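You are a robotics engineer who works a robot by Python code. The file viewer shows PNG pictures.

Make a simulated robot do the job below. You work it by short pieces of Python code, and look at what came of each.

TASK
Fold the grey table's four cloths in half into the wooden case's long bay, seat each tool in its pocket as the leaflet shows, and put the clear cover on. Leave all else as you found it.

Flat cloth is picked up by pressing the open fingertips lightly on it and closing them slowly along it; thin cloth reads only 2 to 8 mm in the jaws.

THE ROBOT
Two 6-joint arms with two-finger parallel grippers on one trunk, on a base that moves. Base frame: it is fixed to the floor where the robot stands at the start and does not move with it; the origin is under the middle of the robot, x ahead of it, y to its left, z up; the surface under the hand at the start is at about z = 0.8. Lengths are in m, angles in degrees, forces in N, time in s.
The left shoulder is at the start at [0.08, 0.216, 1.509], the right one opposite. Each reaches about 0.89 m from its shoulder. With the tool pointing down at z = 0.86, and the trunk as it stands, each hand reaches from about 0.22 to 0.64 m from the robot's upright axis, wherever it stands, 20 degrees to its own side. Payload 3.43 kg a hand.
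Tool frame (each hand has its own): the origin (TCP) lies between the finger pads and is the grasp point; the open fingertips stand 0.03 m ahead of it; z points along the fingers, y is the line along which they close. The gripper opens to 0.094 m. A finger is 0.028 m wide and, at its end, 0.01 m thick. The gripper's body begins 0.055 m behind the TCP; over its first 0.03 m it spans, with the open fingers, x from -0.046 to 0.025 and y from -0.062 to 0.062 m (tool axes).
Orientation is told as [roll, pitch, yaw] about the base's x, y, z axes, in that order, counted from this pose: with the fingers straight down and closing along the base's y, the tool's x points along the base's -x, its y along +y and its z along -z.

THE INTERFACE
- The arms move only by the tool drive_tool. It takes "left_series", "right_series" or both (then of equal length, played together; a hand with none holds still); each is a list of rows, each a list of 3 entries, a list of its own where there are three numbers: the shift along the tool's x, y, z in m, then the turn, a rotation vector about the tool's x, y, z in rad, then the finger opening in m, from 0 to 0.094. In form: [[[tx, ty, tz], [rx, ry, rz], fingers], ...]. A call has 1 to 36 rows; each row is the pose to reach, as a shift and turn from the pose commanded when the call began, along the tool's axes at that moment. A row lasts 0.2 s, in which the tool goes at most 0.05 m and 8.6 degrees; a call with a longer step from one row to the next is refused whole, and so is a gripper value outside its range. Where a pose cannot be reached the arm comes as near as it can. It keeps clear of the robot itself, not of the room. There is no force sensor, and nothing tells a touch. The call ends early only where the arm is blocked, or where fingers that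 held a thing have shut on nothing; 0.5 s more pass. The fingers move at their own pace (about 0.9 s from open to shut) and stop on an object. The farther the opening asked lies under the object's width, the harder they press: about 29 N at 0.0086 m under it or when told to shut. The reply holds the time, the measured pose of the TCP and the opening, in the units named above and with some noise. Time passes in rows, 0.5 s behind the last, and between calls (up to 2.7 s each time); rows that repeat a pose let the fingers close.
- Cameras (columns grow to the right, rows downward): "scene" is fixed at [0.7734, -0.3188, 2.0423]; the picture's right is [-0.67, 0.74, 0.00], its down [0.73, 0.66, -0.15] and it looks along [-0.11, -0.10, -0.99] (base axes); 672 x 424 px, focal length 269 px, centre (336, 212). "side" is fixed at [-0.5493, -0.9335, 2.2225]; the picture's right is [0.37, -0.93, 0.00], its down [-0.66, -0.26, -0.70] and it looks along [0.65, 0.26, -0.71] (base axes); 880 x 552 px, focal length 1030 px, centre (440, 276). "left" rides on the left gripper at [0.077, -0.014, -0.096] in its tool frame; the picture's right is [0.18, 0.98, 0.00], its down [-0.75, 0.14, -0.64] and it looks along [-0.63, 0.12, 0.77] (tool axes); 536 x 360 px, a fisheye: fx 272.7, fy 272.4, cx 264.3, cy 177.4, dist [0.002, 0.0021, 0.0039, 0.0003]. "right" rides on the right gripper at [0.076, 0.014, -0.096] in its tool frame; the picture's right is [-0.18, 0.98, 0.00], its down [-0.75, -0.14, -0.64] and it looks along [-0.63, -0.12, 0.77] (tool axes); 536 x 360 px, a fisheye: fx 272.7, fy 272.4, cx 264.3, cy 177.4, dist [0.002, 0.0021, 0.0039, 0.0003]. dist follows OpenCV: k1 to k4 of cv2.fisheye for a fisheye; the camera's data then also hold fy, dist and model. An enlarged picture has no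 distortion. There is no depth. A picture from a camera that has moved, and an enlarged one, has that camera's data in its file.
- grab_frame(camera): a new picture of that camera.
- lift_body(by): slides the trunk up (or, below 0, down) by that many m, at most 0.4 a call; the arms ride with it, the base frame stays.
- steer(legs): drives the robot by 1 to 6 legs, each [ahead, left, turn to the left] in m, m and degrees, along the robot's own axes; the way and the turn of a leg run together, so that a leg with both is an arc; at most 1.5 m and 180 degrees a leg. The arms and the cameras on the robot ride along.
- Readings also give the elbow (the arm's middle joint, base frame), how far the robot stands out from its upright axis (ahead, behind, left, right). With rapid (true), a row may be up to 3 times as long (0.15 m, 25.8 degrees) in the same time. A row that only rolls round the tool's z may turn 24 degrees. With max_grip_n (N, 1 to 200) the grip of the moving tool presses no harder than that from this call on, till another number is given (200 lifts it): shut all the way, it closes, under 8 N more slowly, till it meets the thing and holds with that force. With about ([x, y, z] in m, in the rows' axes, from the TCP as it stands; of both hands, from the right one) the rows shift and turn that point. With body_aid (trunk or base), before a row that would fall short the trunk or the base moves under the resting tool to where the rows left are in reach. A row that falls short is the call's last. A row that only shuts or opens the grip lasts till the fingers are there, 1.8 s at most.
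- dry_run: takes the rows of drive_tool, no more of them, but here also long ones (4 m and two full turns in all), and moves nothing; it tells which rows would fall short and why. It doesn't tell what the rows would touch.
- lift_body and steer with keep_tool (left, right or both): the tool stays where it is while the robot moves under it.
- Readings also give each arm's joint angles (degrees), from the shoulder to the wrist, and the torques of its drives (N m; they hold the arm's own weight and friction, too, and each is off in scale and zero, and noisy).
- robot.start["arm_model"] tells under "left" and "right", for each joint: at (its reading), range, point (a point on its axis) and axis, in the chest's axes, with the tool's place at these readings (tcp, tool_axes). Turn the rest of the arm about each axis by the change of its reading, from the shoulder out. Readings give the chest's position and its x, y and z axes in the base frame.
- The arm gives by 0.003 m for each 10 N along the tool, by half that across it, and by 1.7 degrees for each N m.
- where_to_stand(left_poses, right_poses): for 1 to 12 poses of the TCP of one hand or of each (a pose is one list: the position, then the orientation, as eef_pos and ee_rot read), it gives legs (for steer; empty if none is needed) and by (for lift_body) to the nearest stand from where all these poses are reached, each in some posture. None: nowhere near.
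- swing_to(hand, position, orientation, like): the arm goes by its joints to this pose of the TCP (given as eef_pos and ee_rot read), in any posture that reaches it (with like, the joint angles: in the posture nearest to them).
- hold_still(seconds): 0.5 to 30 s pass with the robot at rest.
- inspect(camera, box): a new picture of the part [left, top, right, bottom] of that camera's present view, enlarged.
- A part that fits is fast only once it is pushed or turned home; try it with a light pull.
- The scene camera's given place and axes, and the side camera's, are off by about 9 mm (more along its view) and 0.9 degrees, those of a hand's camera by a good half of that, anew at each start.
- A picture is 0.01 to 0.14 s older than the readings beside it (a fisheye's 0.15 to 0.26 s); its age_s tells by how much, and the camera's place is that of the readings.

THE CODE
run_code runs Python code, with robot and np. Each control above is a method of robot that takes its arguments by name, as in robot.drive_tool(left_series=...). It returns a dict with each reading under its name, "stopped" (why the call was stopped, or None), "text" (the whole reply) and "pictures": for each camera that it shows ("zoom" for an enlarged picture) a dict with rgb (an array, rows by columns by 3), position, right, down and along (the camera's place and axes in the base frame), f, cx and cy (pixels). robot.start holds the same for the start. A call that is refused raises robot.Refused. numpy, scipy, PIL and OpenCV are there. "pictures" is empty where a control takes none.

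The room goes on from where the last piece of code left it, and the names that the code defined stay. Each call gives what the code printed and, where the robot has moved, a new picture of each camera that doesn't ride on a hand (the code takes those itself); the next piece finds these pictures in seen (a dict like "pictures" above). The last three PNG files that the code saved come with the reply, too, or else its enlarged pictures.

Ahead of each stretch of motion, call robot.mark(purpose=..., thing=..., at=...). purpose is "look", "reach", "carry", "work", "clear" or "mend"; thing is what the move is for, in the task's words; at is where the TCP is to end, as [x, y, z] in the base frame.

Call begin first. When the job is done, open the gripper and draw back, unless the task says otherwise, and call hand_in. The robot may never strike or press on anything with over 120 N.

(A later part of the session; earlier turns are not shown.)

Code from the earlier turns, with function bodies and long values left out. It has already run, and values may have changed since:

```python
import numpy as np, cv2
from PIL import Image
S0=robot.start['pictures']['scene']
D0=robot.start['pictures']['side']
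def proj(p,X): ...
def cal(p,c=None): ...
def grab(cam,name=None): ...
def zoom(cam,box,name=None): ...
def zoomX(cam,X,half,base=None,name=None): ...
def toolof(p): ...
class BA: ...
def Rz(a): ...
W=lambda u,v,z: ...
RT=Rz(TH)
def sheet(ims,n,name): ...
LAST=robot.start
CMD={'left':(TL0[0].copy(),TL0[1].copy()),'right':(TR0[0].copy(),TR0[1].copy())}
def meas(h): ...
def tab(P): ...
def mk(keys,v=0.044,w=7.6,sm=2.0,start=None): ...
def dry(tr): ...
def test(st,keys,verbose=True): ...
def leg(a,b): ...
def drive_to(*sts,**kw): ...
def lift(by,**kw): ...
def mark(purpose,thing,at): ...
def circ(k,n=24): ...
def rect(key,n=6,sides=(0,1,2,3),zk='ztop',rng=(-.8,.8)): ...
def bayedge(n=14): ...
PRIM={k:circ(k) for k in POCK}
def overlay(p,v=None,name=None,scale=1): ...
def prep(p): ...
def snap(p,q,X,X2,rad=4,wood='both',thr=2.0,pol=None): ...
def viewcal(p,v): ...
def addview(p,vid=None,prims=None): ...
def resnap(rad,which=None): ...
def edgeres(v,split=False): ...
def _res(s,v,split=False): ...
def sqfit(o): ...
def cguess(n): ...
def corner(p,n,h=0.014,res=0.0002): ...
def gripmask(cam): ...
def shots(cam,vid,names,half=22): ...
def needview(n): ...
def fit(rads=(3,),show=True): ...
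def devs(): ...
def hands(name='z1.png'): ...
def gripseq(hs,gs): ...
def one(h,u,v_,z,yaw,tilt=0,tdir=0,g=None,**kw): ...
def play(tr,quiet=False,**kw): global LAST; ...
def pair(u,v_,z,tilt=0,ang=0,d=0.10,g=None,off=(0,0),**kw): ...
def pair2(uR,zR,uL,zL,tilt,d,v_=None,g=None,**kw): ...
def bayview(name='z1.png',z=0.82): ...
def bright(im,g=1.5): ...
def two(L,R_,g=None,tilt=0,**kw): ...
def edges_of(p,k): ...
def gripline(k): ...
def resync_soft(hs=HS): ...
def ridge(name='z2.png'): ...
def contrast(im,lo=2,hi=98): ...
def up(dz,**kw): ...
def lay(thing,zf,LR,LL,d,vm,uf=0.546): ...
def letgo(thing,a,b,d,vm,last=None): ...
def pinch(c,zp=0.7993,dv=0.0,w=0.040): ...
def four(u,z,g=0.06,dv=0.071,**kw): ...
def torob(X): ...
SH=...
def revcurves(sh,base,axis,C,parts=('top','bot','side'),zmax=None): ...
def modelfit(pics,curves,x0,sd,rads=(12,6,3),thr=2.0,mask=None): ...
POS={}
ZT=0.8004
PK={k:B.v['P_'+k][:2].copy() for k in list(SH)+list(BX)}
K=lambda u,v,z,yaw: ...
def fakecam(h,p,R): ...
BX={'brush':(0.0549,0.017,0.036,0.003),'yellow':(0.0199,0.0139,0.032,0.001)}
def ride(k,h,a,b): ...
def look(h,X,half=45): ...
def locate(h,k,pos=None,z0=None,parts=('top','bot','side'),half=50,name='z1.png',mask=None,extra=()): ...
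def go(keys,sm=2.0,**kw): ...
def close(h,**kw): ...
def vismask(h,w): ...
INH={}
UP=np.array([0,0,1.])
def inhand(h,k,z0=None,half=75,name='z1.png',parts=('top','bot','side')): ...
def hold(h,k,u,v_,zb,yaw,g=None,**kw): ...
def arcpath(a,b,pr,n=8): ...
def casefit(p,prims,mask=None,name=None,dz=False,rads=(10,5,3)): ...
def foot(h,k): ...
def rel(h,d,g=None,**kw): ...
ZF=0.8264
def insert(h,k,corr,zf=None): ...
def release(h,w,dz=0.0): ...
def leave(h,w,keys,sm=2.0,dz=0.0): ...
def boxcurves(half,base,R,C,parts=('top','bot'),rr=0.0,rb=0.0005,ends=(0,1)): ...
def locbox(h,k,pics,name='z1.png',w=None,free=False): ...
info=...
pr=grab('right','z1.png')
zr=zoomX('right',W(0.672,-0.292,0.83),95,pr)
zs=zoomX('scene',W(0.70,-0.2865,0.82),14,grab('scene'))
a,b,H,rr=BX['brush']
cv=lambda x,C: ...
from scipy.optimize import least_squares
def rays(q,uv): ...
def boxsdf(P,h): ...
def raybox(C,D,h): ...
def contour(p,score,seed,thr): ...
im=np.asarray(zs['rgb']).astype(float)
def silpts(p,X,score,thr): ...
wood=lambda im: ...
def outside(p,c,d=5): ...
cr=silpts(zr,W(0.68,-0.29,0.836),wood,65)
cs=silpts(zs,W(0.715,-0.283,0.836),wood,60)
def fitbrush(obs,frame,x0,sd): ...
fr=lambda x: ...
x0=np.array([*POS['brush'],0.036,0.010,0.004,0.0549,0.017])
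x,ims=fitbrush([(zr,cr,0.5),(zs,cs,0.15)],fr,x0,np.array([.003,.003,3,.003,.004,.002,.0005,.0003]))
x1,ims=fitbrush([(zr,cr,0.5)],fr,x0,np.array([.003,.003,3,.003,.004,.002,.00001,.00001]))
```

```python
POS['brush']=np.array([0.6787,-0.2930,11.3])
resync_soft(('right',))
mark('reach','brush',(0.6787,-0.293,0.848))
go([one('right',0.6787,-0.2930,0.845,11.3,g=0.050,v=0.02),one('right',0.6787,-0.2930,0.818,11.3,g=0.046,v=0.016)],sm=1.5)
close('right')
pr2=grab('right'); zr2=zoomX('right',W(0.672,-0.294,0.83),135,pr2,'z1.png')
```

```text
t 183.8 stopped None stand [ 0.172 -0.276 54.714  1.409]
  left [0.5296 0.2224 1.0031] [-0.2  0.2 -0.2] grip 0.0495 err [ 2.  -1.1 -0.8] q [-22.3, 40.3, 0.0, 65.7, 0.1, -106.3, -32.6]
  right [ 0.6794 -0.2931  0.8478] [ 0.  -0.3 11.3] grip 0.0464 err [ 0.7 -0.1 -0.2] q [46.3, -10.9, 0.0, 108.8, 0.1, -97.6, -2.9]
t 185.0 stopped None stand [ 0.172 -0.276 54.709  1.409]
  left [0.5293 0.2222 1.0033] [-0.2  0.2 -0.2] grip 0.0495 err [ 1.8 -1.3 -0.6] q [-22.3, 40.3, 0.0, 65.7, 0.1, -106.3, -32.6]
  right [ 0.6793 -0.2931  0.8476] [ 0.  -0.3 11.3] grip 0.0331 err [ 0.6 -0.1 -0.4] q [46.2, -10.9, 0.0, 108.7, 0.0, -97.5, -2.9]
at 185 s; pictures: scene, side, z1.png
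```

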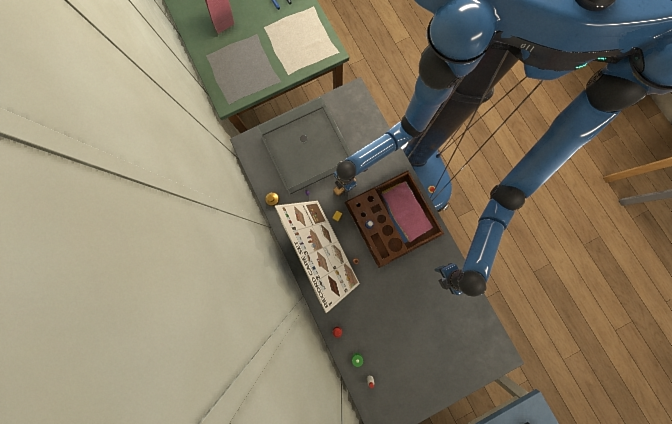

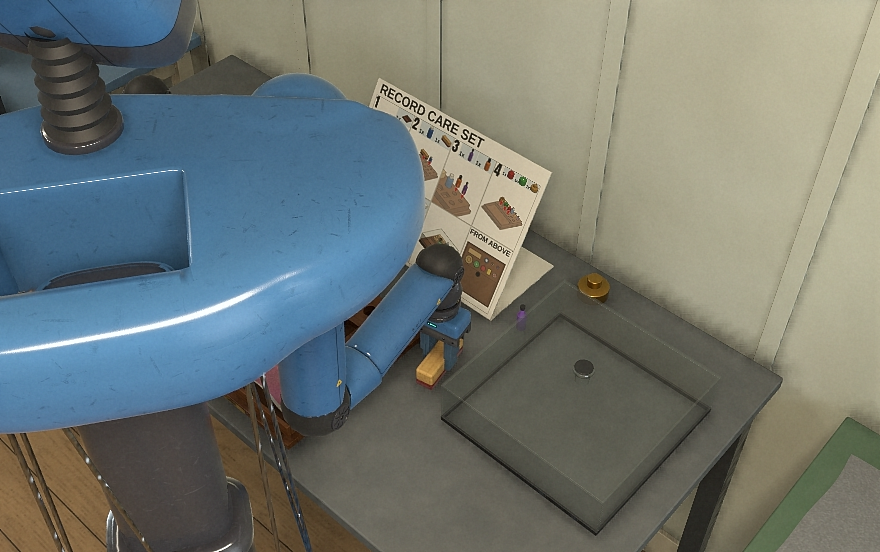

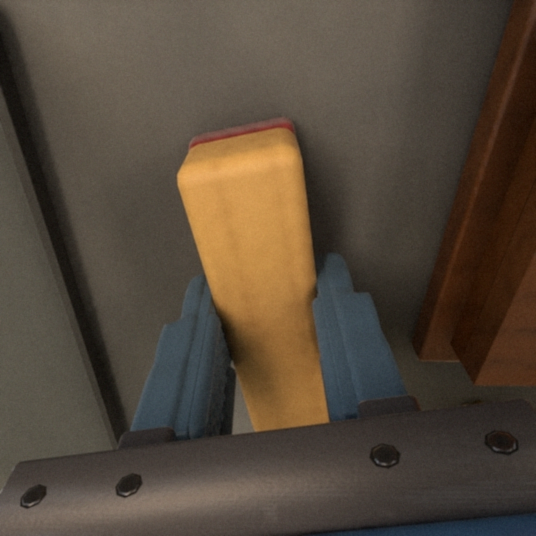

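```python
zr3=zoomX('right',W(0.645,-0.2995,0.83),60,pr2)
cr3=silpts(zr3,W(0.645,-0.2995,0.838),wood,65)
o=outside(zr3,cr3,6); ok=(o[:,0]>o[:,2])&(cr3.min(1)>4)&(cr3.max(1)<530); cr3=cr3[ok]
def fit2():
    def parts(x):
        H,zw,r,a,b=x[3:8]; out=[]
        for j,(p,c) in enumerate(((zr,cr),(zr3,cr3))):
            R=RT@Rz(np.radians(x[2]+j*x[9])); base=W(x[0],x[1],ZT)+j*x[8]*R[:,1]
            q=cal(p); C=(q['position']-base)@R-[0,0,(H+zw)/2]; D=rays(q,c)@R
            d,t,P=raybox(C,D,np.array([a-r,b-r,(H-zw)/2-r])); out.append((d-r)/t*q['f'])
        return out
    x0=np.array([*POS['brush'],0.037,0.009,0.005,0.0549,0.017,0,0]); sd=np.array([.003,.003,3,.003,.004,.002,.002,.001,.001,1])
    s=least_squares(lambda x:np.concatenate([o*.5 for o in parts(x)]+[(x-x0)/sd]),x0,x_scale=sd,loss='cauchy')
    return s.x,parts(s.x)
x,ps=fit2(); print(np.round(x,4).tolist(),[np.median(np.abs(o)).round(2) for o in ps])
im=np.asarray(zr3['rgb']).astype(np.uint8).copy()
for u,e in zip(cr3,ps[1]): cv2.circle(im,(int(u[0]),int(u[1])),1,(0,255,0) if abs(e)<1 else ((255,0,0) if e>0 else (0,0,255)),-1)
Image.fromarray(im).save('z1.png')
tp,tR=meas('right'); R=RT@Rz(np.radians(x[2]+x[9])); base=W(x[0],x[1],ZT)+x[8]*R[:,1]
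print('foot in tool',np.round(1000*(base-tp)@tR,2),'long axis in tool',tR.T@R[:,0])
```

```text
[0.6768, -0.2932, 11.2648, 0.0422, 0.0161, 0.0055, 0.0535, 0.0165, 0.0002, -0.0759] [np.float64(0.4), np.float64(0.4)]
foot in tool [ 2.7   0.23 47.03] long axis in tool [-0.99998261 -0.00153969  0.00569247]
at 185 s; pictures: z1.png
```

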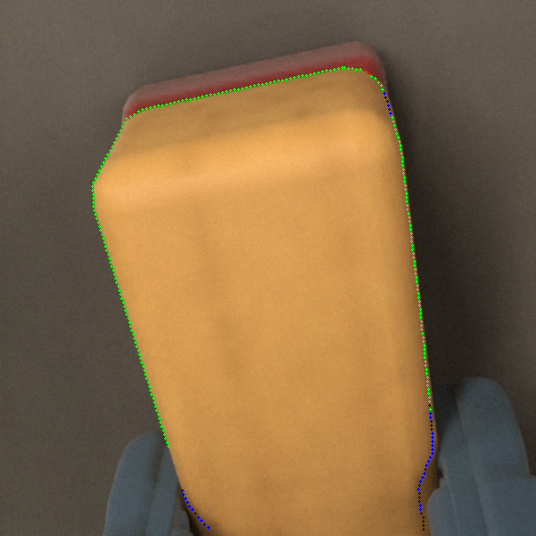

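```python
zd=zoomX('side',W(0.66,-0.297,0.82),35,grab('side'),'z2.png')
zs2=zoomX('scene',W(0.70,-0.2865,0.82),16,grab('scene'),'z3.png')
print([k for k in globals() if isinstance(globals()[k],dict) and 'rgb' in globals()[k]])
```

```text
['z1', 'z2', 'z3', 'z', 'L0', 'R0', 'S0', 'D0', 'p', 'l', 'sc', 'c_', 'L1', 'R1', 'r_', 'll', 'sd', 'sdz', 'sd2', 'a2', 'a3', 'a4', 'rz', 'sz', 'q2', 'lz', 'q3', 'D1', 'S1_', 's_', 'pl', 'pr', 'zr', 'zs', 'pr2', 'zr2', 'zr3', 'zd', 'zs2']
at 185 s; pictures: z2.png, z3.png
```

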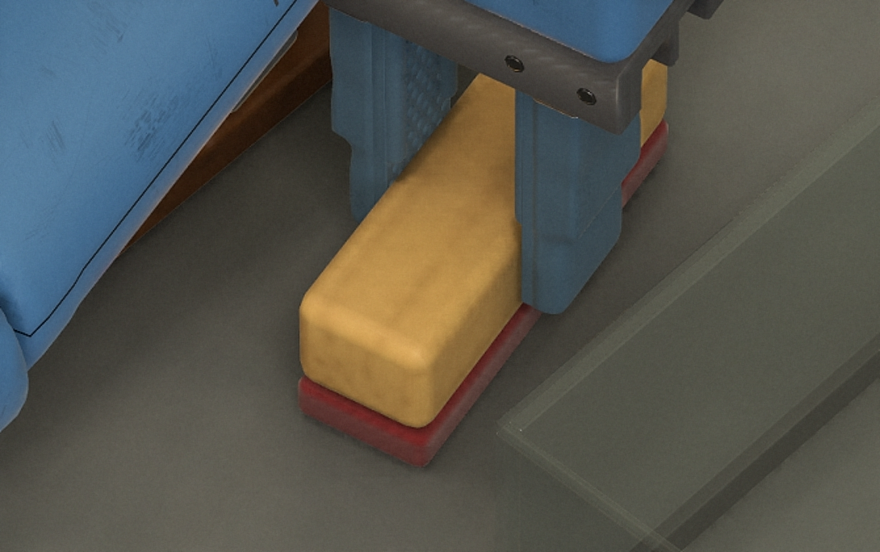

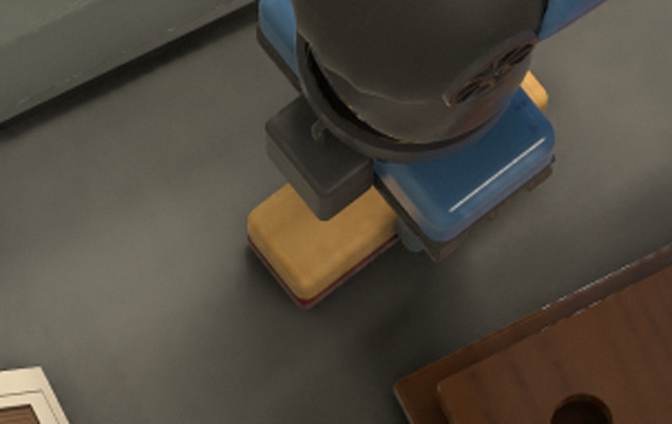

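```python
def allcont(p,score,thr,minarea=150):
    im=cv2.GaussianBlur(np.asarray(p['rgb']).astype(np.float32),(0,0),1.0); m=(score(im)>thr).astype(np.float32)
    m=cv2.resize(cv2.GaussianBlur(m,(0,0),1.0),None,fx=4,fy=4,interpolation=cv2.INTER_LINEAR)>0.5
    out=[]
    for c in cv2.findContours(m.astype(np.uint8),cv2.RETR_EXTERNAL,cv2.CHAIN_APPROX_NONE)[0]:
        if cv2.contourArea(c)>minarea*16: out.append(((c[:,0].astype(float)+0.5)/4-0.5)[::16])
    return out
def keepgrey(p,cs,d=6,lo=45):
    o=[]
    for c in cs:
        k=outside(p,c,d); ok=(k[:,0]>k[:,2]+2)&(k[:,0]<k[:,1]*1.25)&(k[:,0]>lo); o.append(c[ok])
    return np.concatenate(o)
wood2=lambda im:np.minimum(im[...,0]-im[...,2],2.2*(im[...,1]-im[...,2]))*(im[...,1]>65)
cd=keepgrey(zd,allcont(zd,wood2,50)); cs2=keepgrey(zs2,allcont(zs2,wood2,60),lo=70)
crh=keepgrey(zr,[cr],lo=20); cr3h=keepgrey(zr3,[cr3],lo=20); cr3h=cr3h[cr3h[:,1]<400]
# felt bottom edge points picked from the side zoom
feltd=np.array([[310,416],[350,434],[400,457],[440,450],[470,410],[520,345]],float)
obs=[(zr,crh,.5),(zr3,cr3h,.25),(zd,cd,.25),(zs2,cs2,.3),(zs,keepgrey(zs,[cs],lo=70),.3)]
def partsb(x):
    H,zw,r,a,b=x[3:8]; out=[]
    for j,(p,c,wt) in enumerate(obs):
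        R=RT@Rz(np.radians(x[2])); base=W(x[0],x[1],ZT)+{2:W(*x[8:11]),3:W(x[11],x[12],0),4:W(x[11],x[12],0)}.get(j,0)
        q=cal(p); C=(q['position']-base)@R-[0,0,(H+zw)/2]; D=rays(q,c)@R
        d,t,P=raybox(C,D,np.array([a-r,b-r,(H-zw)/2-r])); out.append((d-r)/t*q['f'])
    return out
x0=np.array([*POS['brush'],0.039,0.009,0.005,0.0545,0.017,0,0,0,0,0]); sd=np.array([.003,.003,3,.003,.004,.002,.002,.001,.0003,.0003,.0003,.0003,.0003])
s=least_squares(lambda x:np.concatenate([o*w[2] for o,w in zip(partsb(x),obs)]+[(x-x0)/sd]),x0,x_scale=sd,loss='cauchy'); x=s.x
print(np.round(x,4).tolist()); ims=[]
for (p,c,w),o in zip(obs,partsb(x)):
    im=np.asarray(p['rgb']).astype(np.uint8).copy(); print(len(c),np.median(np.abs(o)).round(2))
    for u,e in zip(c,o): cv2.circle(im,(int(u[0]),int(u[1])),1,(0,255,0) if abs(e)<1.5 else ((255,0,0) if e>0 else (0,0,255)),-1)
    ims.append(im)
tp,tR=meas('right'); R=RT@Rz(np.radians(x[2])); base=W(x[0],x[1],ZT)
q=cal(zd)
for sx in(-1,1):
    for sy in (-1,1):
        u=proj(q,base+R@[sx*x[6],sy*x[7],0]); cv2.drawMarker(ims[2],(int(u[0]),int(u[1])),(255,255,0),0,9)
        for yy in (0.0166,0.0266):
            u=proj(q,tp+tR@[sx*0.014,sy*yy,0.03]); cv2.drawMarker(ims[2],(int(u[0]),int(u[1])),(0,255,255),0,7)
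Image.fromarray(ims[2]).save('z1.png'); sheet([ims[0],ims[3]],2,'z2.png')
print('foot in tool',np.round(1000*(base-tp)@tR,2))
```

```text
[0.6783, -0.2931, 11.1145, 0.0394, 0.013, 0.0056, 0.0545, 0.0169, -0.0006, 0.0001, -0.0, -0.0001, 0.0017]
210 0.38
146 0.52
105 1.85
41 2.19
27 0.9
foot in tool [ 1.29 -0.18 47.04]
at 185 s; pictures: z1.png, z2.png
```

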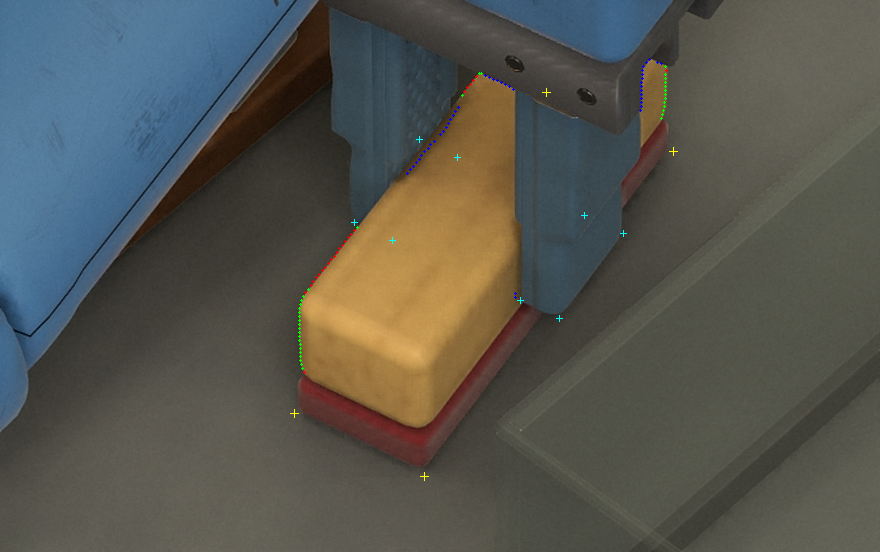

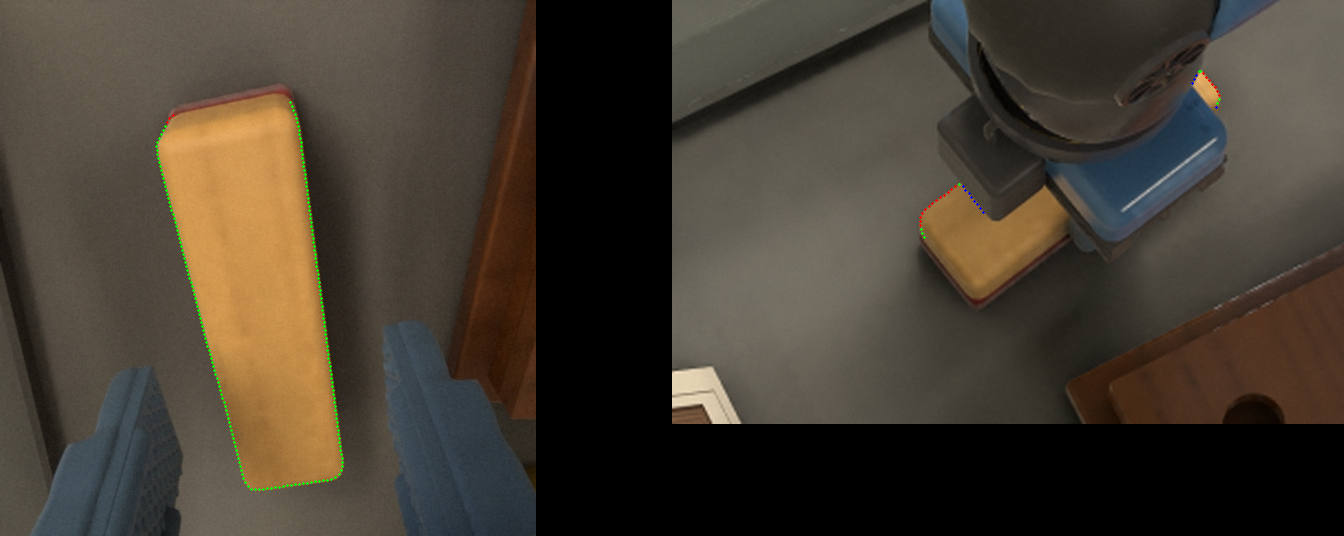

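```python
INH['brush']=(np.array([0.0013,0.0,0.04704]),tR.T@UP)
BX['brush']=(0.0545,0.017,0.0394,0.0056)
pk=PK['brush']+[0.0006,-0.0002]
keys=[hold('right','brush',0.682,-0.289,0.852,13,v=0.03),hold('right','brush',0.722,-0.19,0.866,68),hold('right','brush',0.733,-0.10,0.866,90.1),hold('right','brush',0.725,0.008,0.863,90.1),hold('right','brush',pk[0]+0.003,pk[1],0.852,90.1,v=0.03),hold('right','brush',pk[0],pk[1],0.8445,90.1,n=1.5)]
mark('carry','brush',(pk[0],pk[1],0.8735))
go(keys,sm=2.0)
pr=grab('right'); zr=zoomX('right',W(0.665,-0.02,0.84),70,pr,'z1.png')
pl=grab('left'); zl=zoomX('left',W(0.665,0.04,0.84),45,pl,'z2.png')
zs=zoomX('scene',W(0.665,0.03,0.84),22,grab('scene'),'z3.png')
print(foot('right','brush'))
```

```text
t 189.2 stopped None stand [ 0.172 -0.276 54.714  1.409]
  left [0.5297 0.2226 1.003 ] [-0.2  0.2 -0.2] grip 0.0495 err [ 2.2 -1.  -0.9] q [-22.3, 40.3, 0.0, 65.7, 0.1, -106.3, -32.6]
  right [0.6658 0.0228 0.8917] [-0.4 -0.5 90.2] grip 0.0331 err [0.4 0.  0.2] q [1.9, 14.9, 0.0, 87.0, 0.0, -101.2, -37.3]
(array([0.66559843, 0.02204273, 0.84464124]), array([-0.28253036, -0.20149322]))
at 189 s; pictures: scene, side, z1.png, z2.png, z3.png
```

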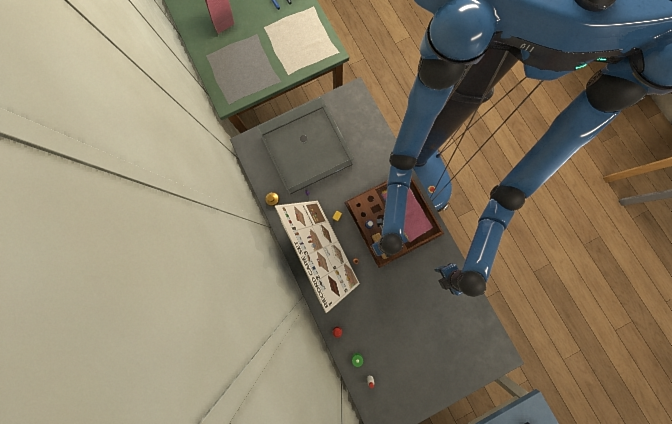

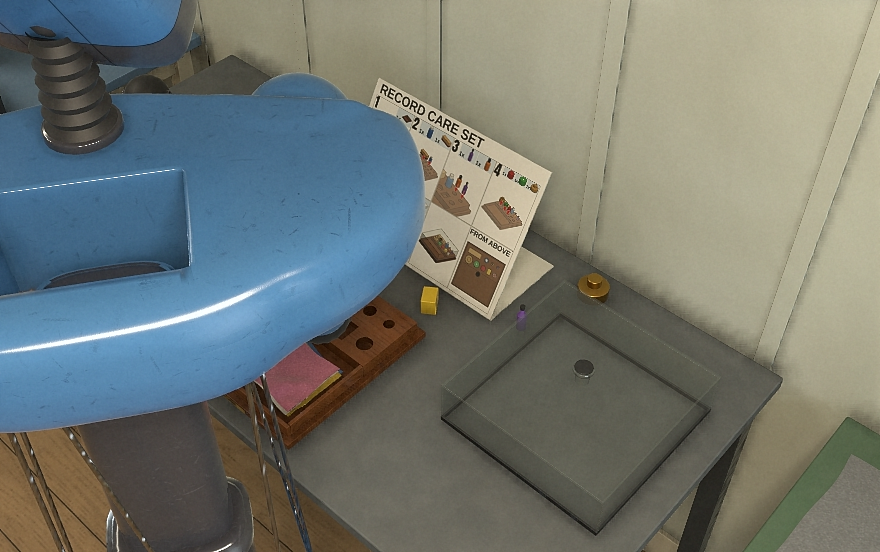

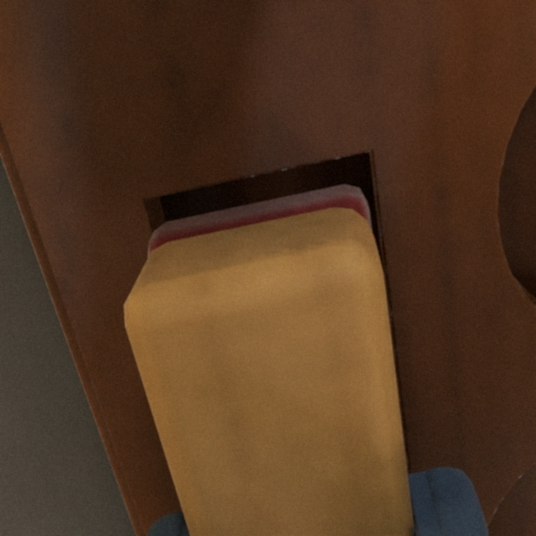

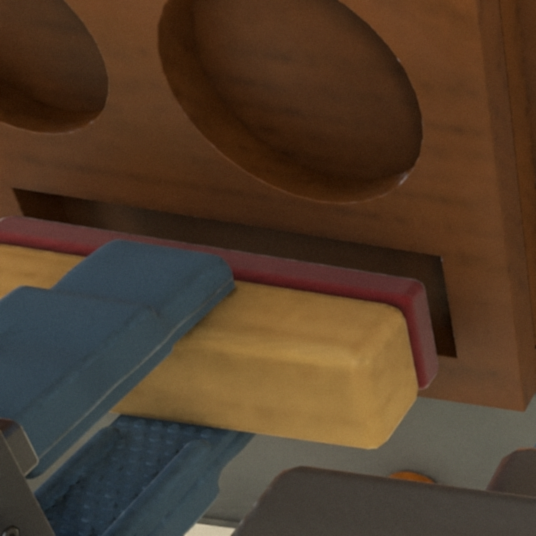

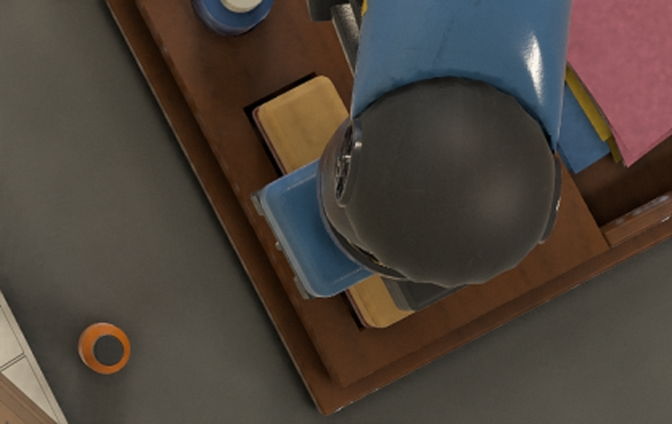

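```python
def rectpts(base,R,a,b,z=0,n=12):
    t=np.linspace(-1,1,n); P=[np.stack([t*a,0*t+s*b,0*t+z],1) for s in(-1,1)]+[np.stack([0*t+s*a,t*b,0*t+z],1) for s in(-1,1)]
    return base+np.concatenate(P)@R.T
def dots(p,sets,gain=1.5):
    im=np.clip(np.asarray(p['rgb']).astype(float)*gain,0,255).astype(np.uint8).copy(); q=cal(p)
    for X,col in sets:
        for u in proj(q,X):
            if np.abs(u).max()<4000: cv2.circle(im,(int(u[0]*16),int(u[1]*16)),18,col,-1,cv2.LINE_AA,4)
    return im
tp,tR=meas('right'); fb=tp+tR@INH['brush'][0]; Rb_=tR@np.diag([-1,1,-1.])
pkb=W(*PK['brush'],0.8398); Rp=RT@Rz(np.radians(90.1))
sets=[(rectpts(fb,Rb_,0.0545,0.017,0.0005),(255,255,0)),(rectpts(pkb,Rp,0.0564,0.0185),(0,255,0))]
sheet([dots(zr,sets),dots(zl,sets)],2,'z1.png')
sets.append((rectpts(fb,Rb_,0.0545,0.017,0.034),(0,255,255)))
Image.fromarray(dots(zs,sets)).save('z2.png')
print(list(PRIM))
```

```text
['blue', 'orange', 'purple', 'brass', 'green', 'red', 'white', 'brush', 'yellow', 'far', 'lr', 'bay']
at 189 s; pictures: z1.png, z2.png
```

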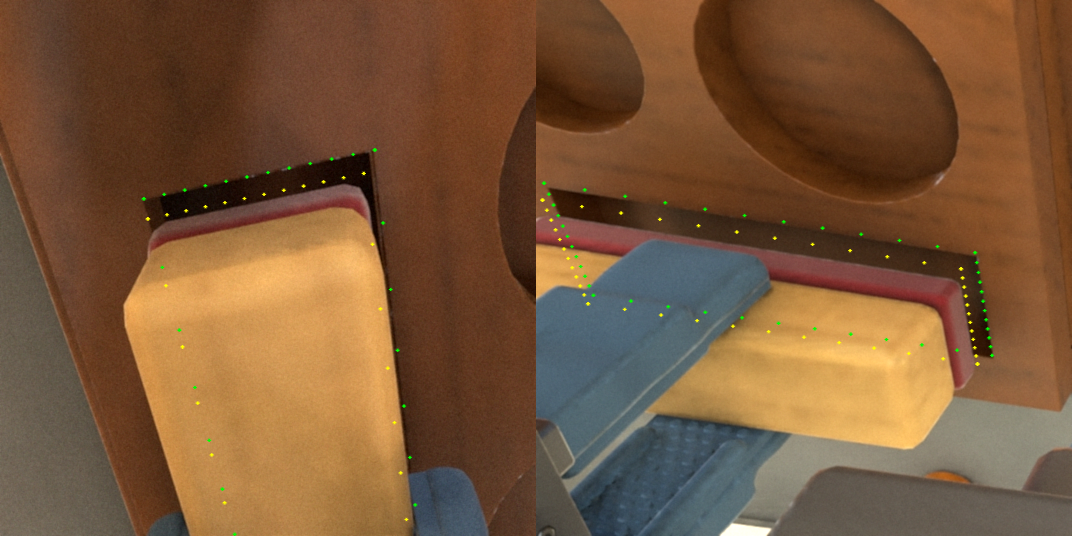

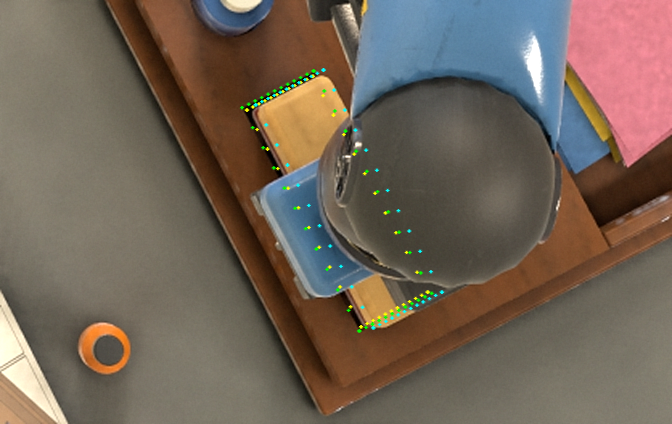

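```python
tp0,tR0=toolof(pr2); fb0=tp0+tR0@INH['brush'][0]; Rb0=tR0@np.diag([-1,1,-1.])
pr_=grab('right'); za=zoom('right',[195,50,315,170]); 
print(toolof(pr_)[0]-tp)
def zo(p,box,size=536):
    im=np.asarray(p['rgb']).astype(np.uint8)[box[1]:box[3],box[0]:box[2]]; return cv2.resize(im,(size,size),interpolation=cv2.INTER_CUBIC)
sheet([zo(pr2,[195,50,315,170]),zo(pr_,[195,50,315,170])],2,'z1.png')
Image.fromarray(dots(zr3,[(rectpts(fb0,Rb0,0.0545,0.017,0.0005),(255,255,0)),(rectpts(fb0,Rb0,0.0545,0.017,0.006),(0,255,255))])).save('z2.png')
zl2=zoomX('left',W(0.665,0.04,0.84),45,grab('left'))
Image.fromarray(dots(zl2,[(rectpts(fb,Rb_,0.0545,0.017,0.0005),(255,255,0)),(rectpts(fb,Rb_,0.0545,0.017,0.006),(0,255,255)),(rectpts(fb,Rb_,0.0545,0.017,0.036),(255,0,255)),(np.array([tp+tR@[sx*0.014,sy*yy,0.03] for sx in(-1,1) for sy in(-1,1) for yy in(0.0166,0.0266)]),(255,255,255))])).save('z3.png')
```

```text
[0. 0. 0.]
at 189 s; pictures: z1.png, z2.png, z3.png
```

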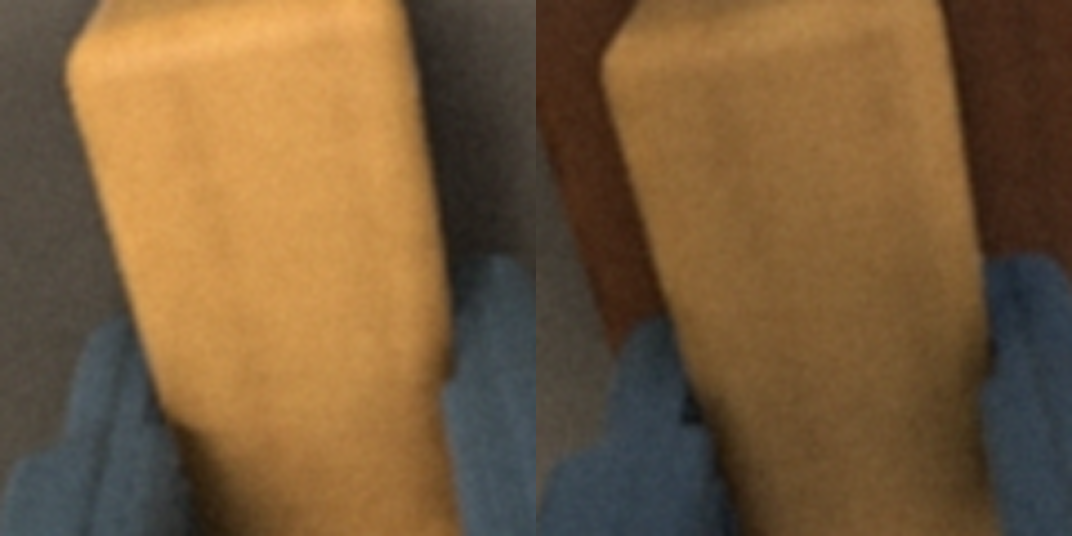

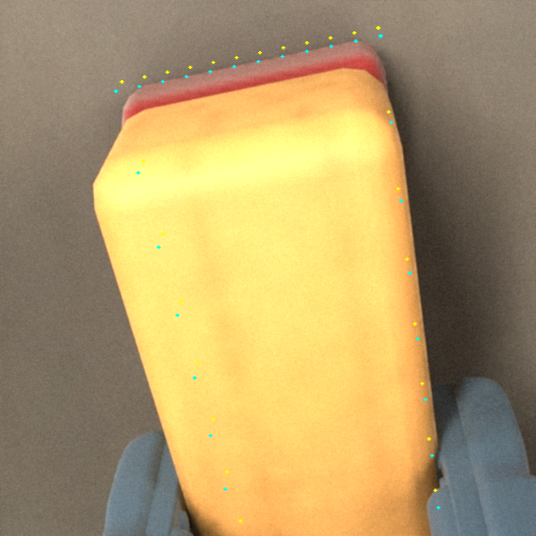

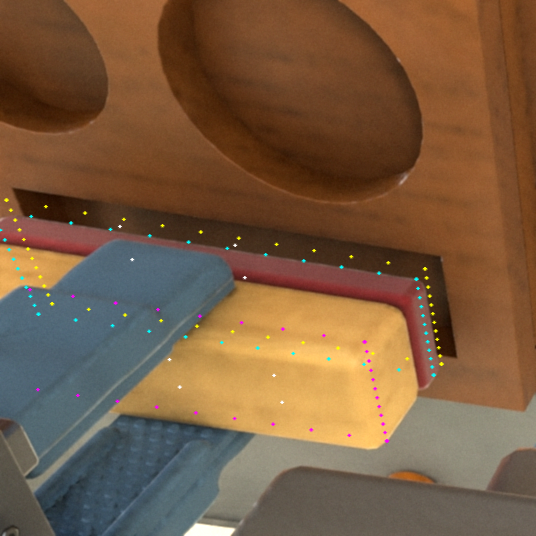

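```python
print(LAST['right_joint torques'])
mark('carry','brush',(pk[0],pk[1],0.8735))
f=insert('right','brush',(-0.0002,-0.0005),zf=0.8262)
pr=grab('right'); zr=zoomX('right',W(0.665,-0.02,0.84),70,pr,'z1.png')
pl=grab('left'); zl=zoomX('left',W(0.665,0.04,0.84),45,pl,'z2.png')
```

```text
[-0.31, 14.19, 0.13, 7.14, 0.08, 0.05, 0.1]
t 190.8 stopped None stand [ 0.172 -0.276 54.714  1.409]
  left [0.5295 0.2224 1.0032] [-0.2  0.2 -0.2] grip 0.0495 err [ 1.9 -1.2 -0.7] q [-22.3, 40.3, 0.0, 65.7, 0.1, -106.3, -32.6]
  right [0.665  0.0223 0.8737] [-0.4 -0.4 90.2] grip 0.0331 err [-0.3 -0.   0.6] q [1.8, 14.6, 0.0, 84.1, -0.1, -98.1, -37.3]
foot now [0.6649 0.0215 0.8266] short by mm 0.39 tq [-0.12, 13.56, 0.2, 7.5, 0.06, 0.04, 0.09]
at 191 s; pictures: scene, side, z1.png, z2.png
```

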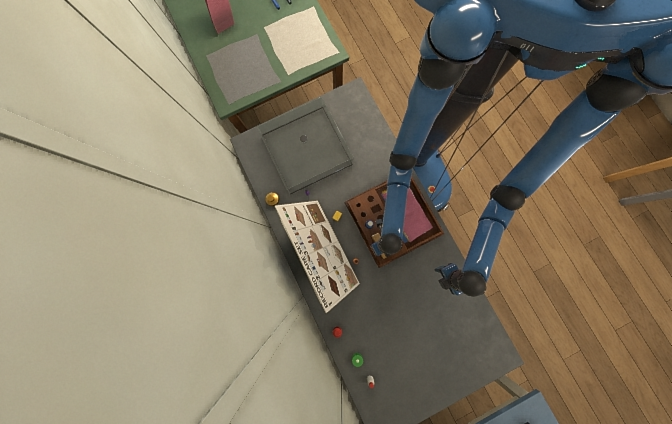

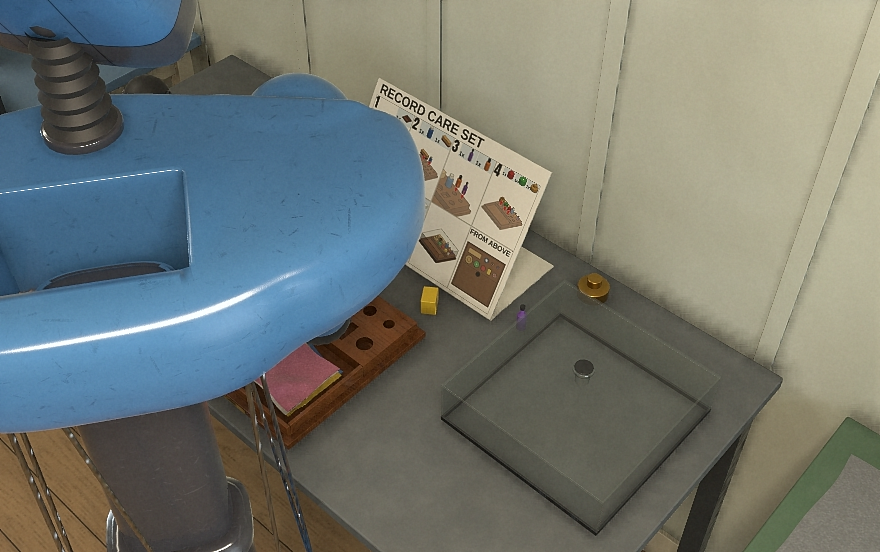

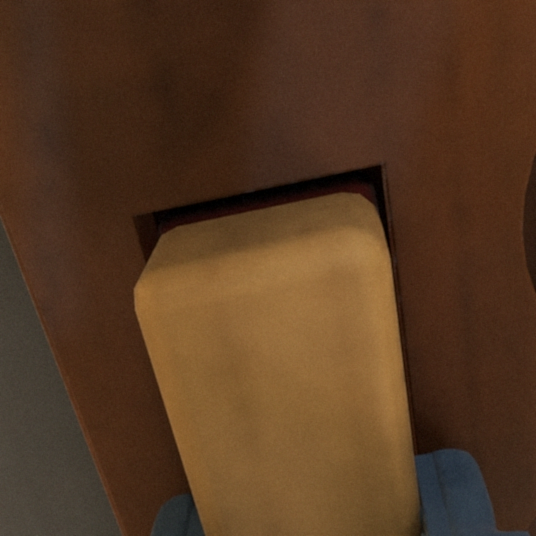

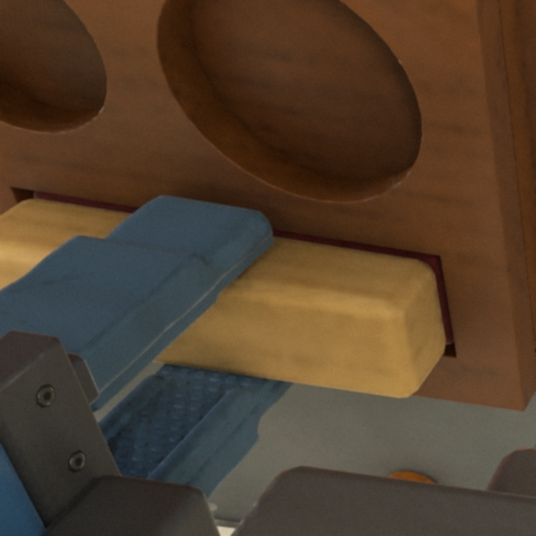

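```python
mark('clear','brush',(0.665,0.022,0.912))
p_=tab(CMD['right'])[0]
tr,s=release('right',0.046,-0.001)
t2=mk([one('right',p_[0],p_[1],0.880,90,g=0.046,v=0.03),one('right',0.75,0.030,0.884,90,g=0.04),one('right',*POS['orange'],0.866,90,g=0.038,v=0.025)],sm=2.0,start={'right':s})
t2['right']=tr['right']+t2['right']; print(dry(t2))
n1=len(tr['right'])+2
play({'right':t2['right'][:n1]},) if False else None
mark('reach','orange bottle',(*POS['orange'],0.896))
play(t2)
x=locate('right','orange',mask=vismask('right',0.038))
zl=zoomX('left',W(0.665,0.04,0.84),45,grab('left'),'z2.png')
```

```text
every row is in reach
t 193.4 stopped None stand [ 0.172 -0.276 54.714  1.409]
  left [0.5295 0.2225 1.003 ] [-0.2  0.2 -0.2] grip 0.0495 err [ 2.  -1.  -0.9] q [-22.3, 40.3, 0.0, 65.7, 0.1, -106.3, -32.6]
  right [0.7891 0.0344 0.8963] [-0.   0.1 90.3] grip 0.0394 err [0.3 0.  0.3] q [11.6, 31.7, 0.0, 61.6, -0.1, -93.4, -47.1]
orange seen at [0.7898 0.0336] diff mm [ 1.  -0.8] n 48 med 0.44 px inl 0.90
at 193 s; pictures: scene, side, z1.png, z2.png
```

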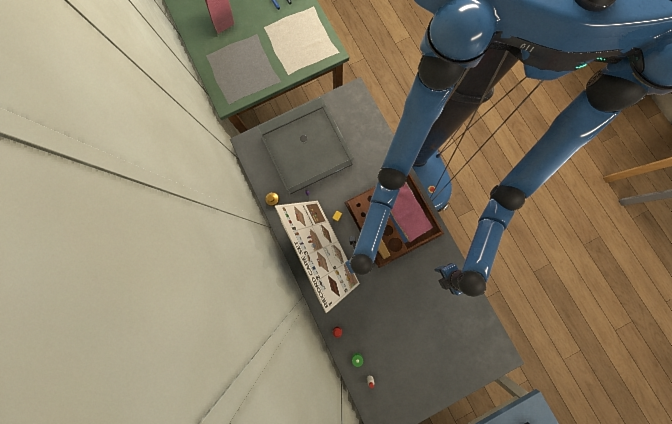

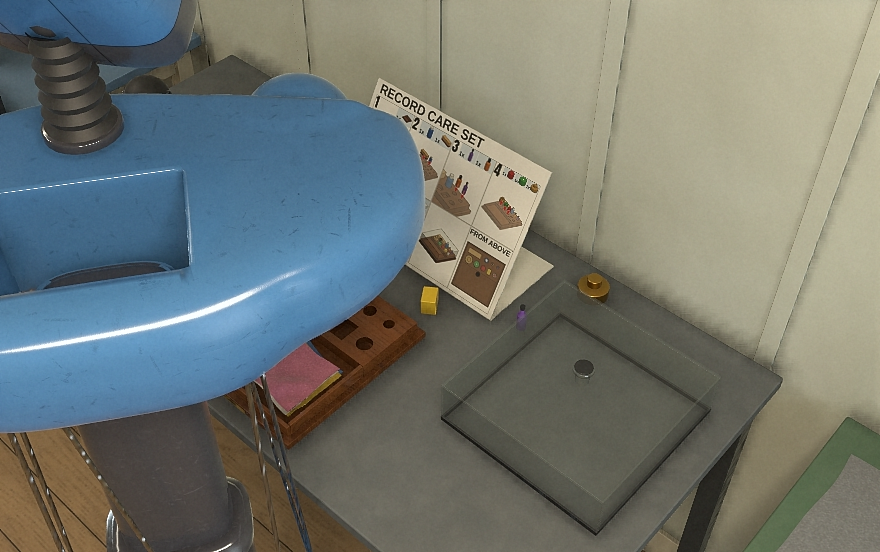

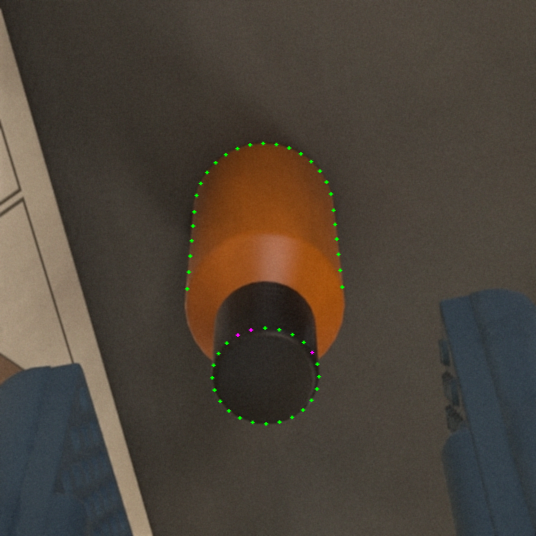

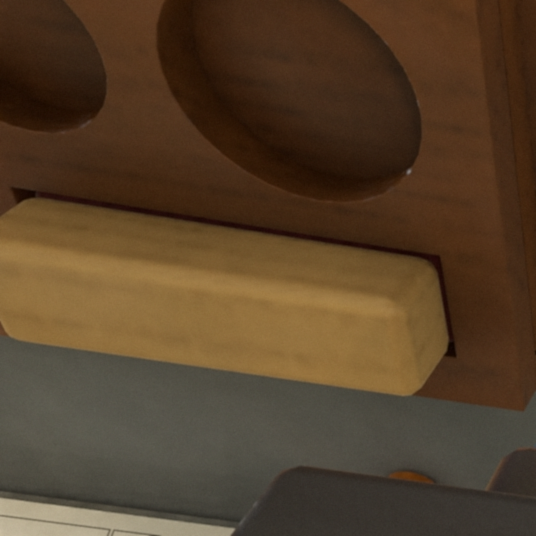

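```python
POS['orange']=x.copy()
mark('reach','orange bottle',(*x,0.8475))
go([one('right',x[0]-0.0003,x[1],0.850,90,g=0.034,v=0.02),one('right',x[0]-0.0003,x[1],0.8172,90,g=0.032,v=0.016)],sm=1.5)
close('right')
xi=inhand('right','orange',z0=ZT)
```

```text
t 195.0 stopped None stand [ 0.172 -0.276 54.714  1.409]
  left [0.5294 0.2224 1.0031] [-0.2  0.2 -0.2] grip 0.0495 err [ 1.8 -1.2 -0.8] q [-22.3, 40.3, 0.0, 65.7, 0.1, -106.3, -32.6]
  right [0.7895 0.0331 0.8477] [-0.1 -0.2 90.3] grip 0.0312 err [-0.  -0.5  0.5] q [11.8, 33.0, 0.0, 50.6, 0.1, -83.3, -47.3]
t 195.8 stopped None stand [ 0.172 -0.276 54.714  1.409]
  left [0.5295 0.2225 1.0031] [-0.2  0.2 -0.2] grip 0.0495 err [ 2.  -1.  -0.8] q [-22.3, 40.3, 0.0, 65.7, 0.1, -106.3, -32.6]
  right [0.7897 0.0333 0.8472] [-0.1 -0.2 90.3] grip 0.0203 err [ 0.2 -0.3  0. ] q [11.8, 33.1, 0.0, 50.4, 0.1, -83.2, -47.3]
orange in hand mm [-0.19  0.15 46.66] H 0.0526 n 30 med 0.24 px inl 1.00
at 196 s; pictures: scene, side, z1.png
```

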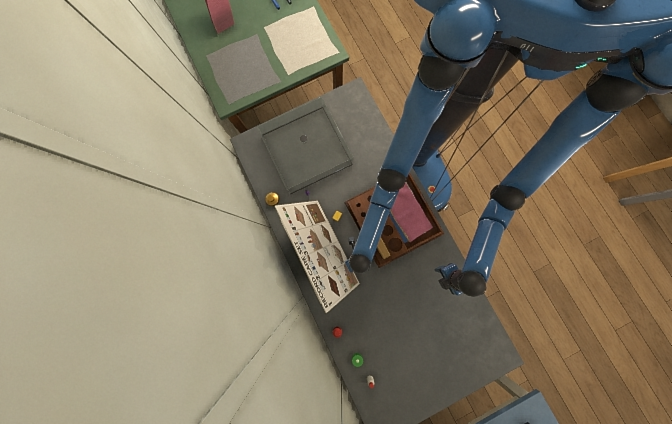

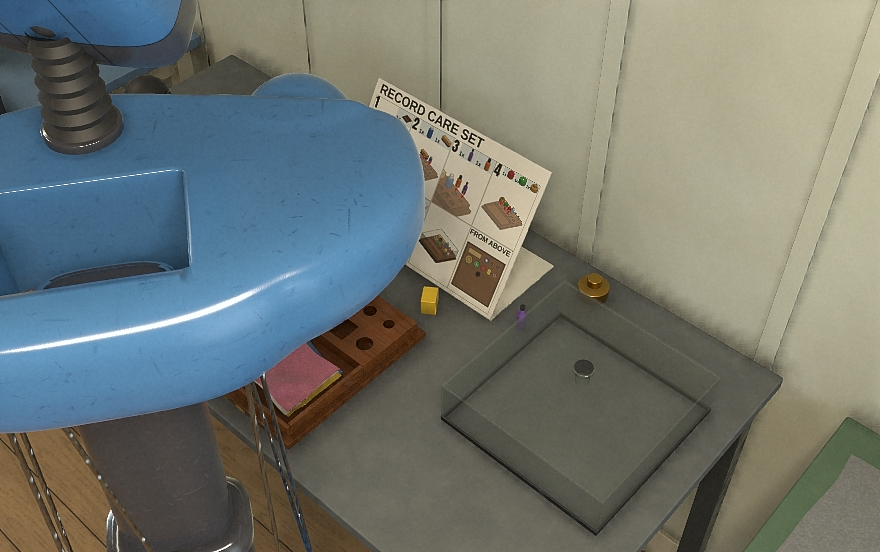

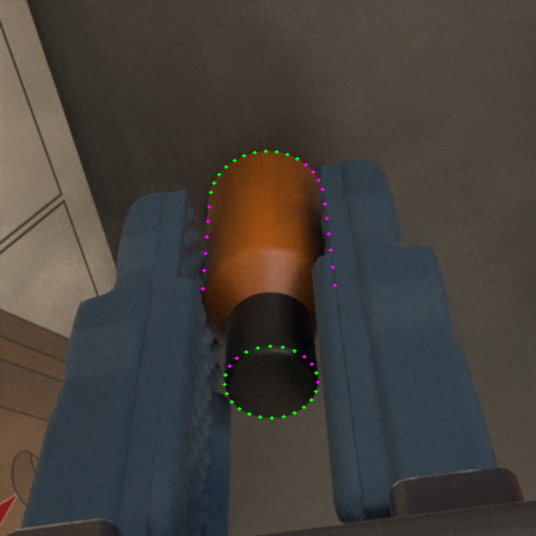

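```python
def carry_to(h,k,name,via,yaw,off=(0.0003,-0.0002),zh=0.8445,appr=(0,0)):
    pk=PK[k]+np.array(off)
    keys=[hold(h,k,*a[:4],**(a[4] if len(a)>4 else {})) for a in via]+[hold(h,k,pk[0]+appr[0],pk[1]+appr[1],zh+0.008,yaw,v=0.03),hold(h,k,pk[0],pk[1],zh,yaw,n=1.5)]
    mark('carry',name,(pk[0],pk[1],ZF+INH[k][0][2]))
    go(keys,sm=2.0)
def checkp(h,k,prims,half=60):
    inhand(h,k,name='z1.png')
    f,t=foot(h,k); print('foot - pocket mm',np.round(1000*(f[:2]-PK[k]),2),'z',round(f[2],4),'tilt',np.round(t,2))
    p=look(h,W(*PK[k],0.84),half); R_=SH[k]['R']; tp,tR=meas(h); b=tp+tR@INH[k][0]; a=tR@INH[k][1]; vm=vismask(h,LAST[h+'_grip_width'])
    def m(pp,q,X):
        ok=vm(pp,q,X)
        for s in np.linspace(0.3,0.999,120):
            Q=q['position']+(X-q['position'])*s-b; z=Q@a; r=np.linalg.norm(Q-np.outer(z,a),axis=1)
            ok&=~((z>-0.001)&(z<SH[k]['H'])&(r<R_+0.001))
        return ok
    x,im=casefit(p,prims,mask=m,name='z2.png')
    c=PK[k]+x[:2]-f[:2]; print('correction mm',np.round(c*1000,2)); return c
carry_to('right','orange','orange bottle',[(0.783,0.028,0.845,90,dict(v=0.03)),(0.742,-0.118,0.860,90),(0.69,-0.135,0.857,90)],90,appr=(0.002,0))
c=checkp('right','orange',['orange','purple','white','yellow'],half=110)
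```

```text
t 198.5 stopped None stand [ 0.172 -0.276 54.714  1.409]
  left [0.5293 0.2225 1.0032] [-0.2  0.2 -0.2] grip 0.0495 err [ 1.8 -1.1 -0.7] q [-22.3, 40.3, 0.0, 65.7, 0.1, -106.3, -32.6]
  right [ 0.6662 -0.1345  0.8914] [-0.1 -0.2 90.3] grip 0.0203 err [ 0.5 -0.2  0.2] q [18.4, -2.4, 0.0, 108.2, 0.1, -105.6, -53.9]
orange in hand mm [-0.14  0.14 46.66] H 0.0529 n 32 med 0.47 px inl 0.88
foot - pocket mm [ 0.31 -0.28] z 0.8446 tilt [-0.02 -0.03]
case offset mm [ 0.74 -0.82 -0.  ] deg 0.06 n 65 med 0.28 px inl 0.98
correction mm [ 0.43 -0.54]
at 198 s; pictures: scene, side, z1.png, z2.png
```

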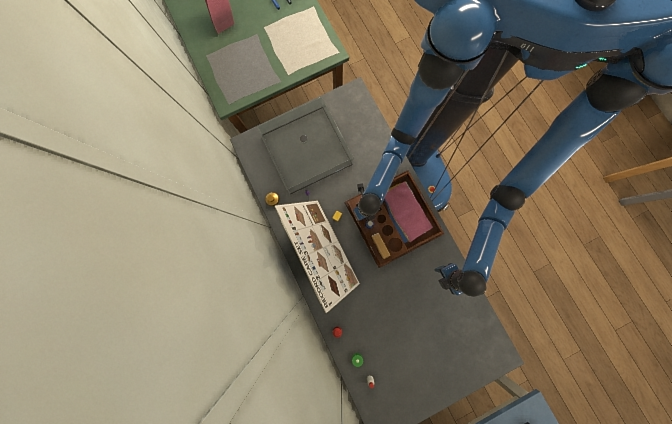

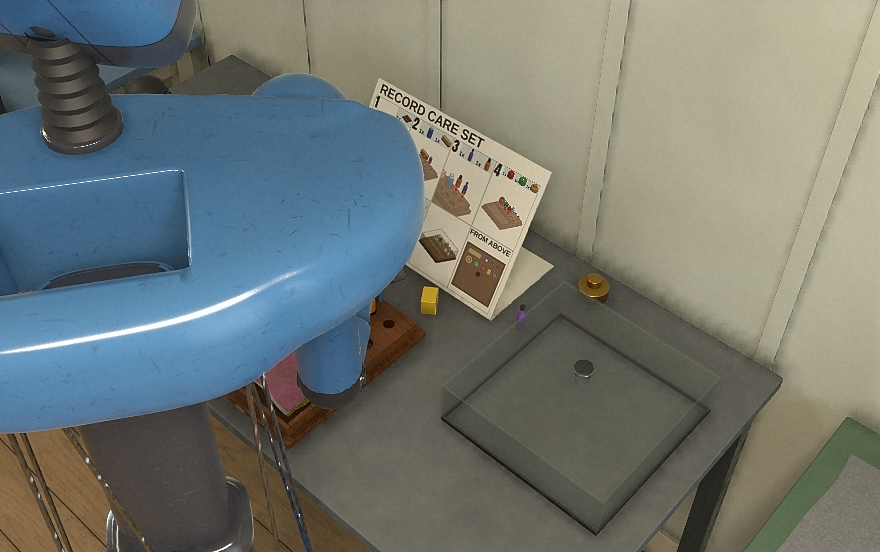

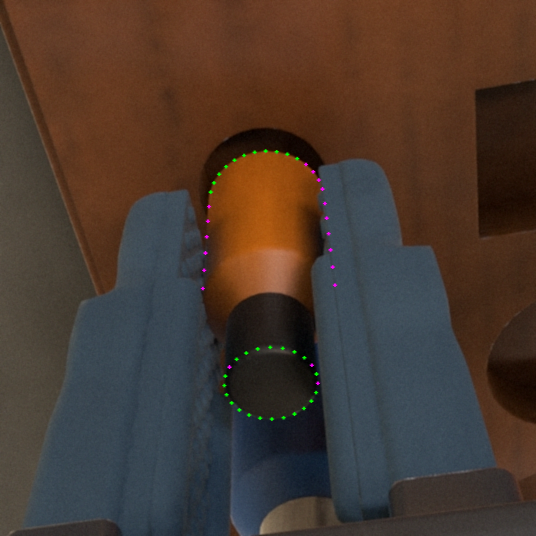

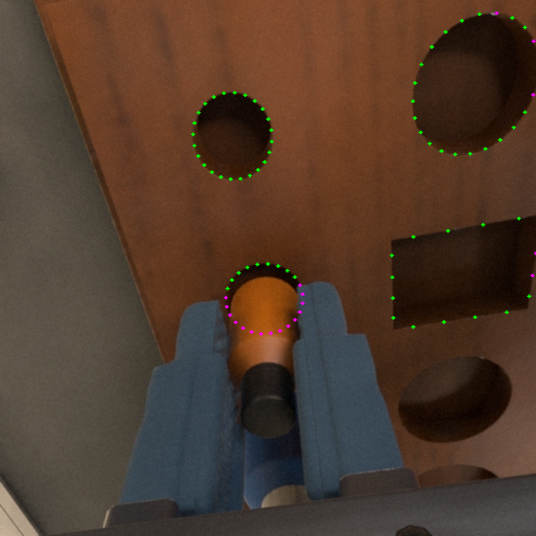

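```python
f=insert('right','orange',c,zf=0.8257)
p_=tab(CMD['right'])[0]
mark('clear','orange bottle',(p_[0],p_[1]-0.005,0.92))
leave('right',0.034,[rel('right',[0,0,0.028],g=0.034,v=0.03),rel('right',[0.004,-0.006,0.048],g=0.034)],sm=1.5)
zs=zoomX('scene',W(0.84,-0.34,0.82),30,grab('scene'))
im=dots(zs,[(np.array([W(u,-0.370-0.0122*(u-0.596),z) for u in np.arange(0.6,0.93,0.01) for z in (0.8004,0.891)]),(255,255,0)),(np.array([W(0.822+0.56*(z-0.8),-0.289,z) for z in np.arange(0.8,1.06,0.01)]),(0,255,0)),(np.array([W(*POS['purple'],z) for z in (0.8004,0.8575)]),(255,0,0))])
Image.fromarray(im).save('z1.png')
zoomX('right',W(0.665,-0.134,0.85),70,grab('right'),'z2.png');
```

```text
t 200.0 stopped None stand [ 0.171 -0.276 54.714  1.409]
  left [0.5292 0.2225 1.0033] [-0.2  0.2 -0.2] grip 0.0495 err [ 1.7 -1.  -0.6] q [-22.3, 40.3, 0.0, 65.7, 0.1, -106.2, -32.6]
  right [ 0.6665 -0.135   0.8733] [-0.2 -0.3 90.3] grip 0.0203 err [ 0.3 -0.2  1.1] q [18.5, -2.8, 0.0, 105.4, 0.1, -102.2, -54.1]
foot now [ 0.6661 -0.1346  0.8265] short by mm 0.84 tq [0.39, 6.74, 0.1, 6.5, -0.12, -0.11, 0.03]
t 201.6 stopped None stand [ 0.172 -0.276 54.714  1.409]
  left [0.5294 0.2225 1.0032] [-0.2  0.2 -0.2] grip 0.0495 err [ 1.9 -1.1 -0.7] q [-22.3, 40.3, 0.0, 65.7, 0.1, -106.3, -32.6]
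  right [ 0.6705 -0.1416  0.9207] [-0.3 -0.4 90.3] grip 0.0343 err [ 0.4 -0.8  0.5] q [19.8, -1.6, 0.0, 112.8, 0.2, -110.7, -55.3]
at 202 s; pictures: scene, side, z1.png, z2.png
```

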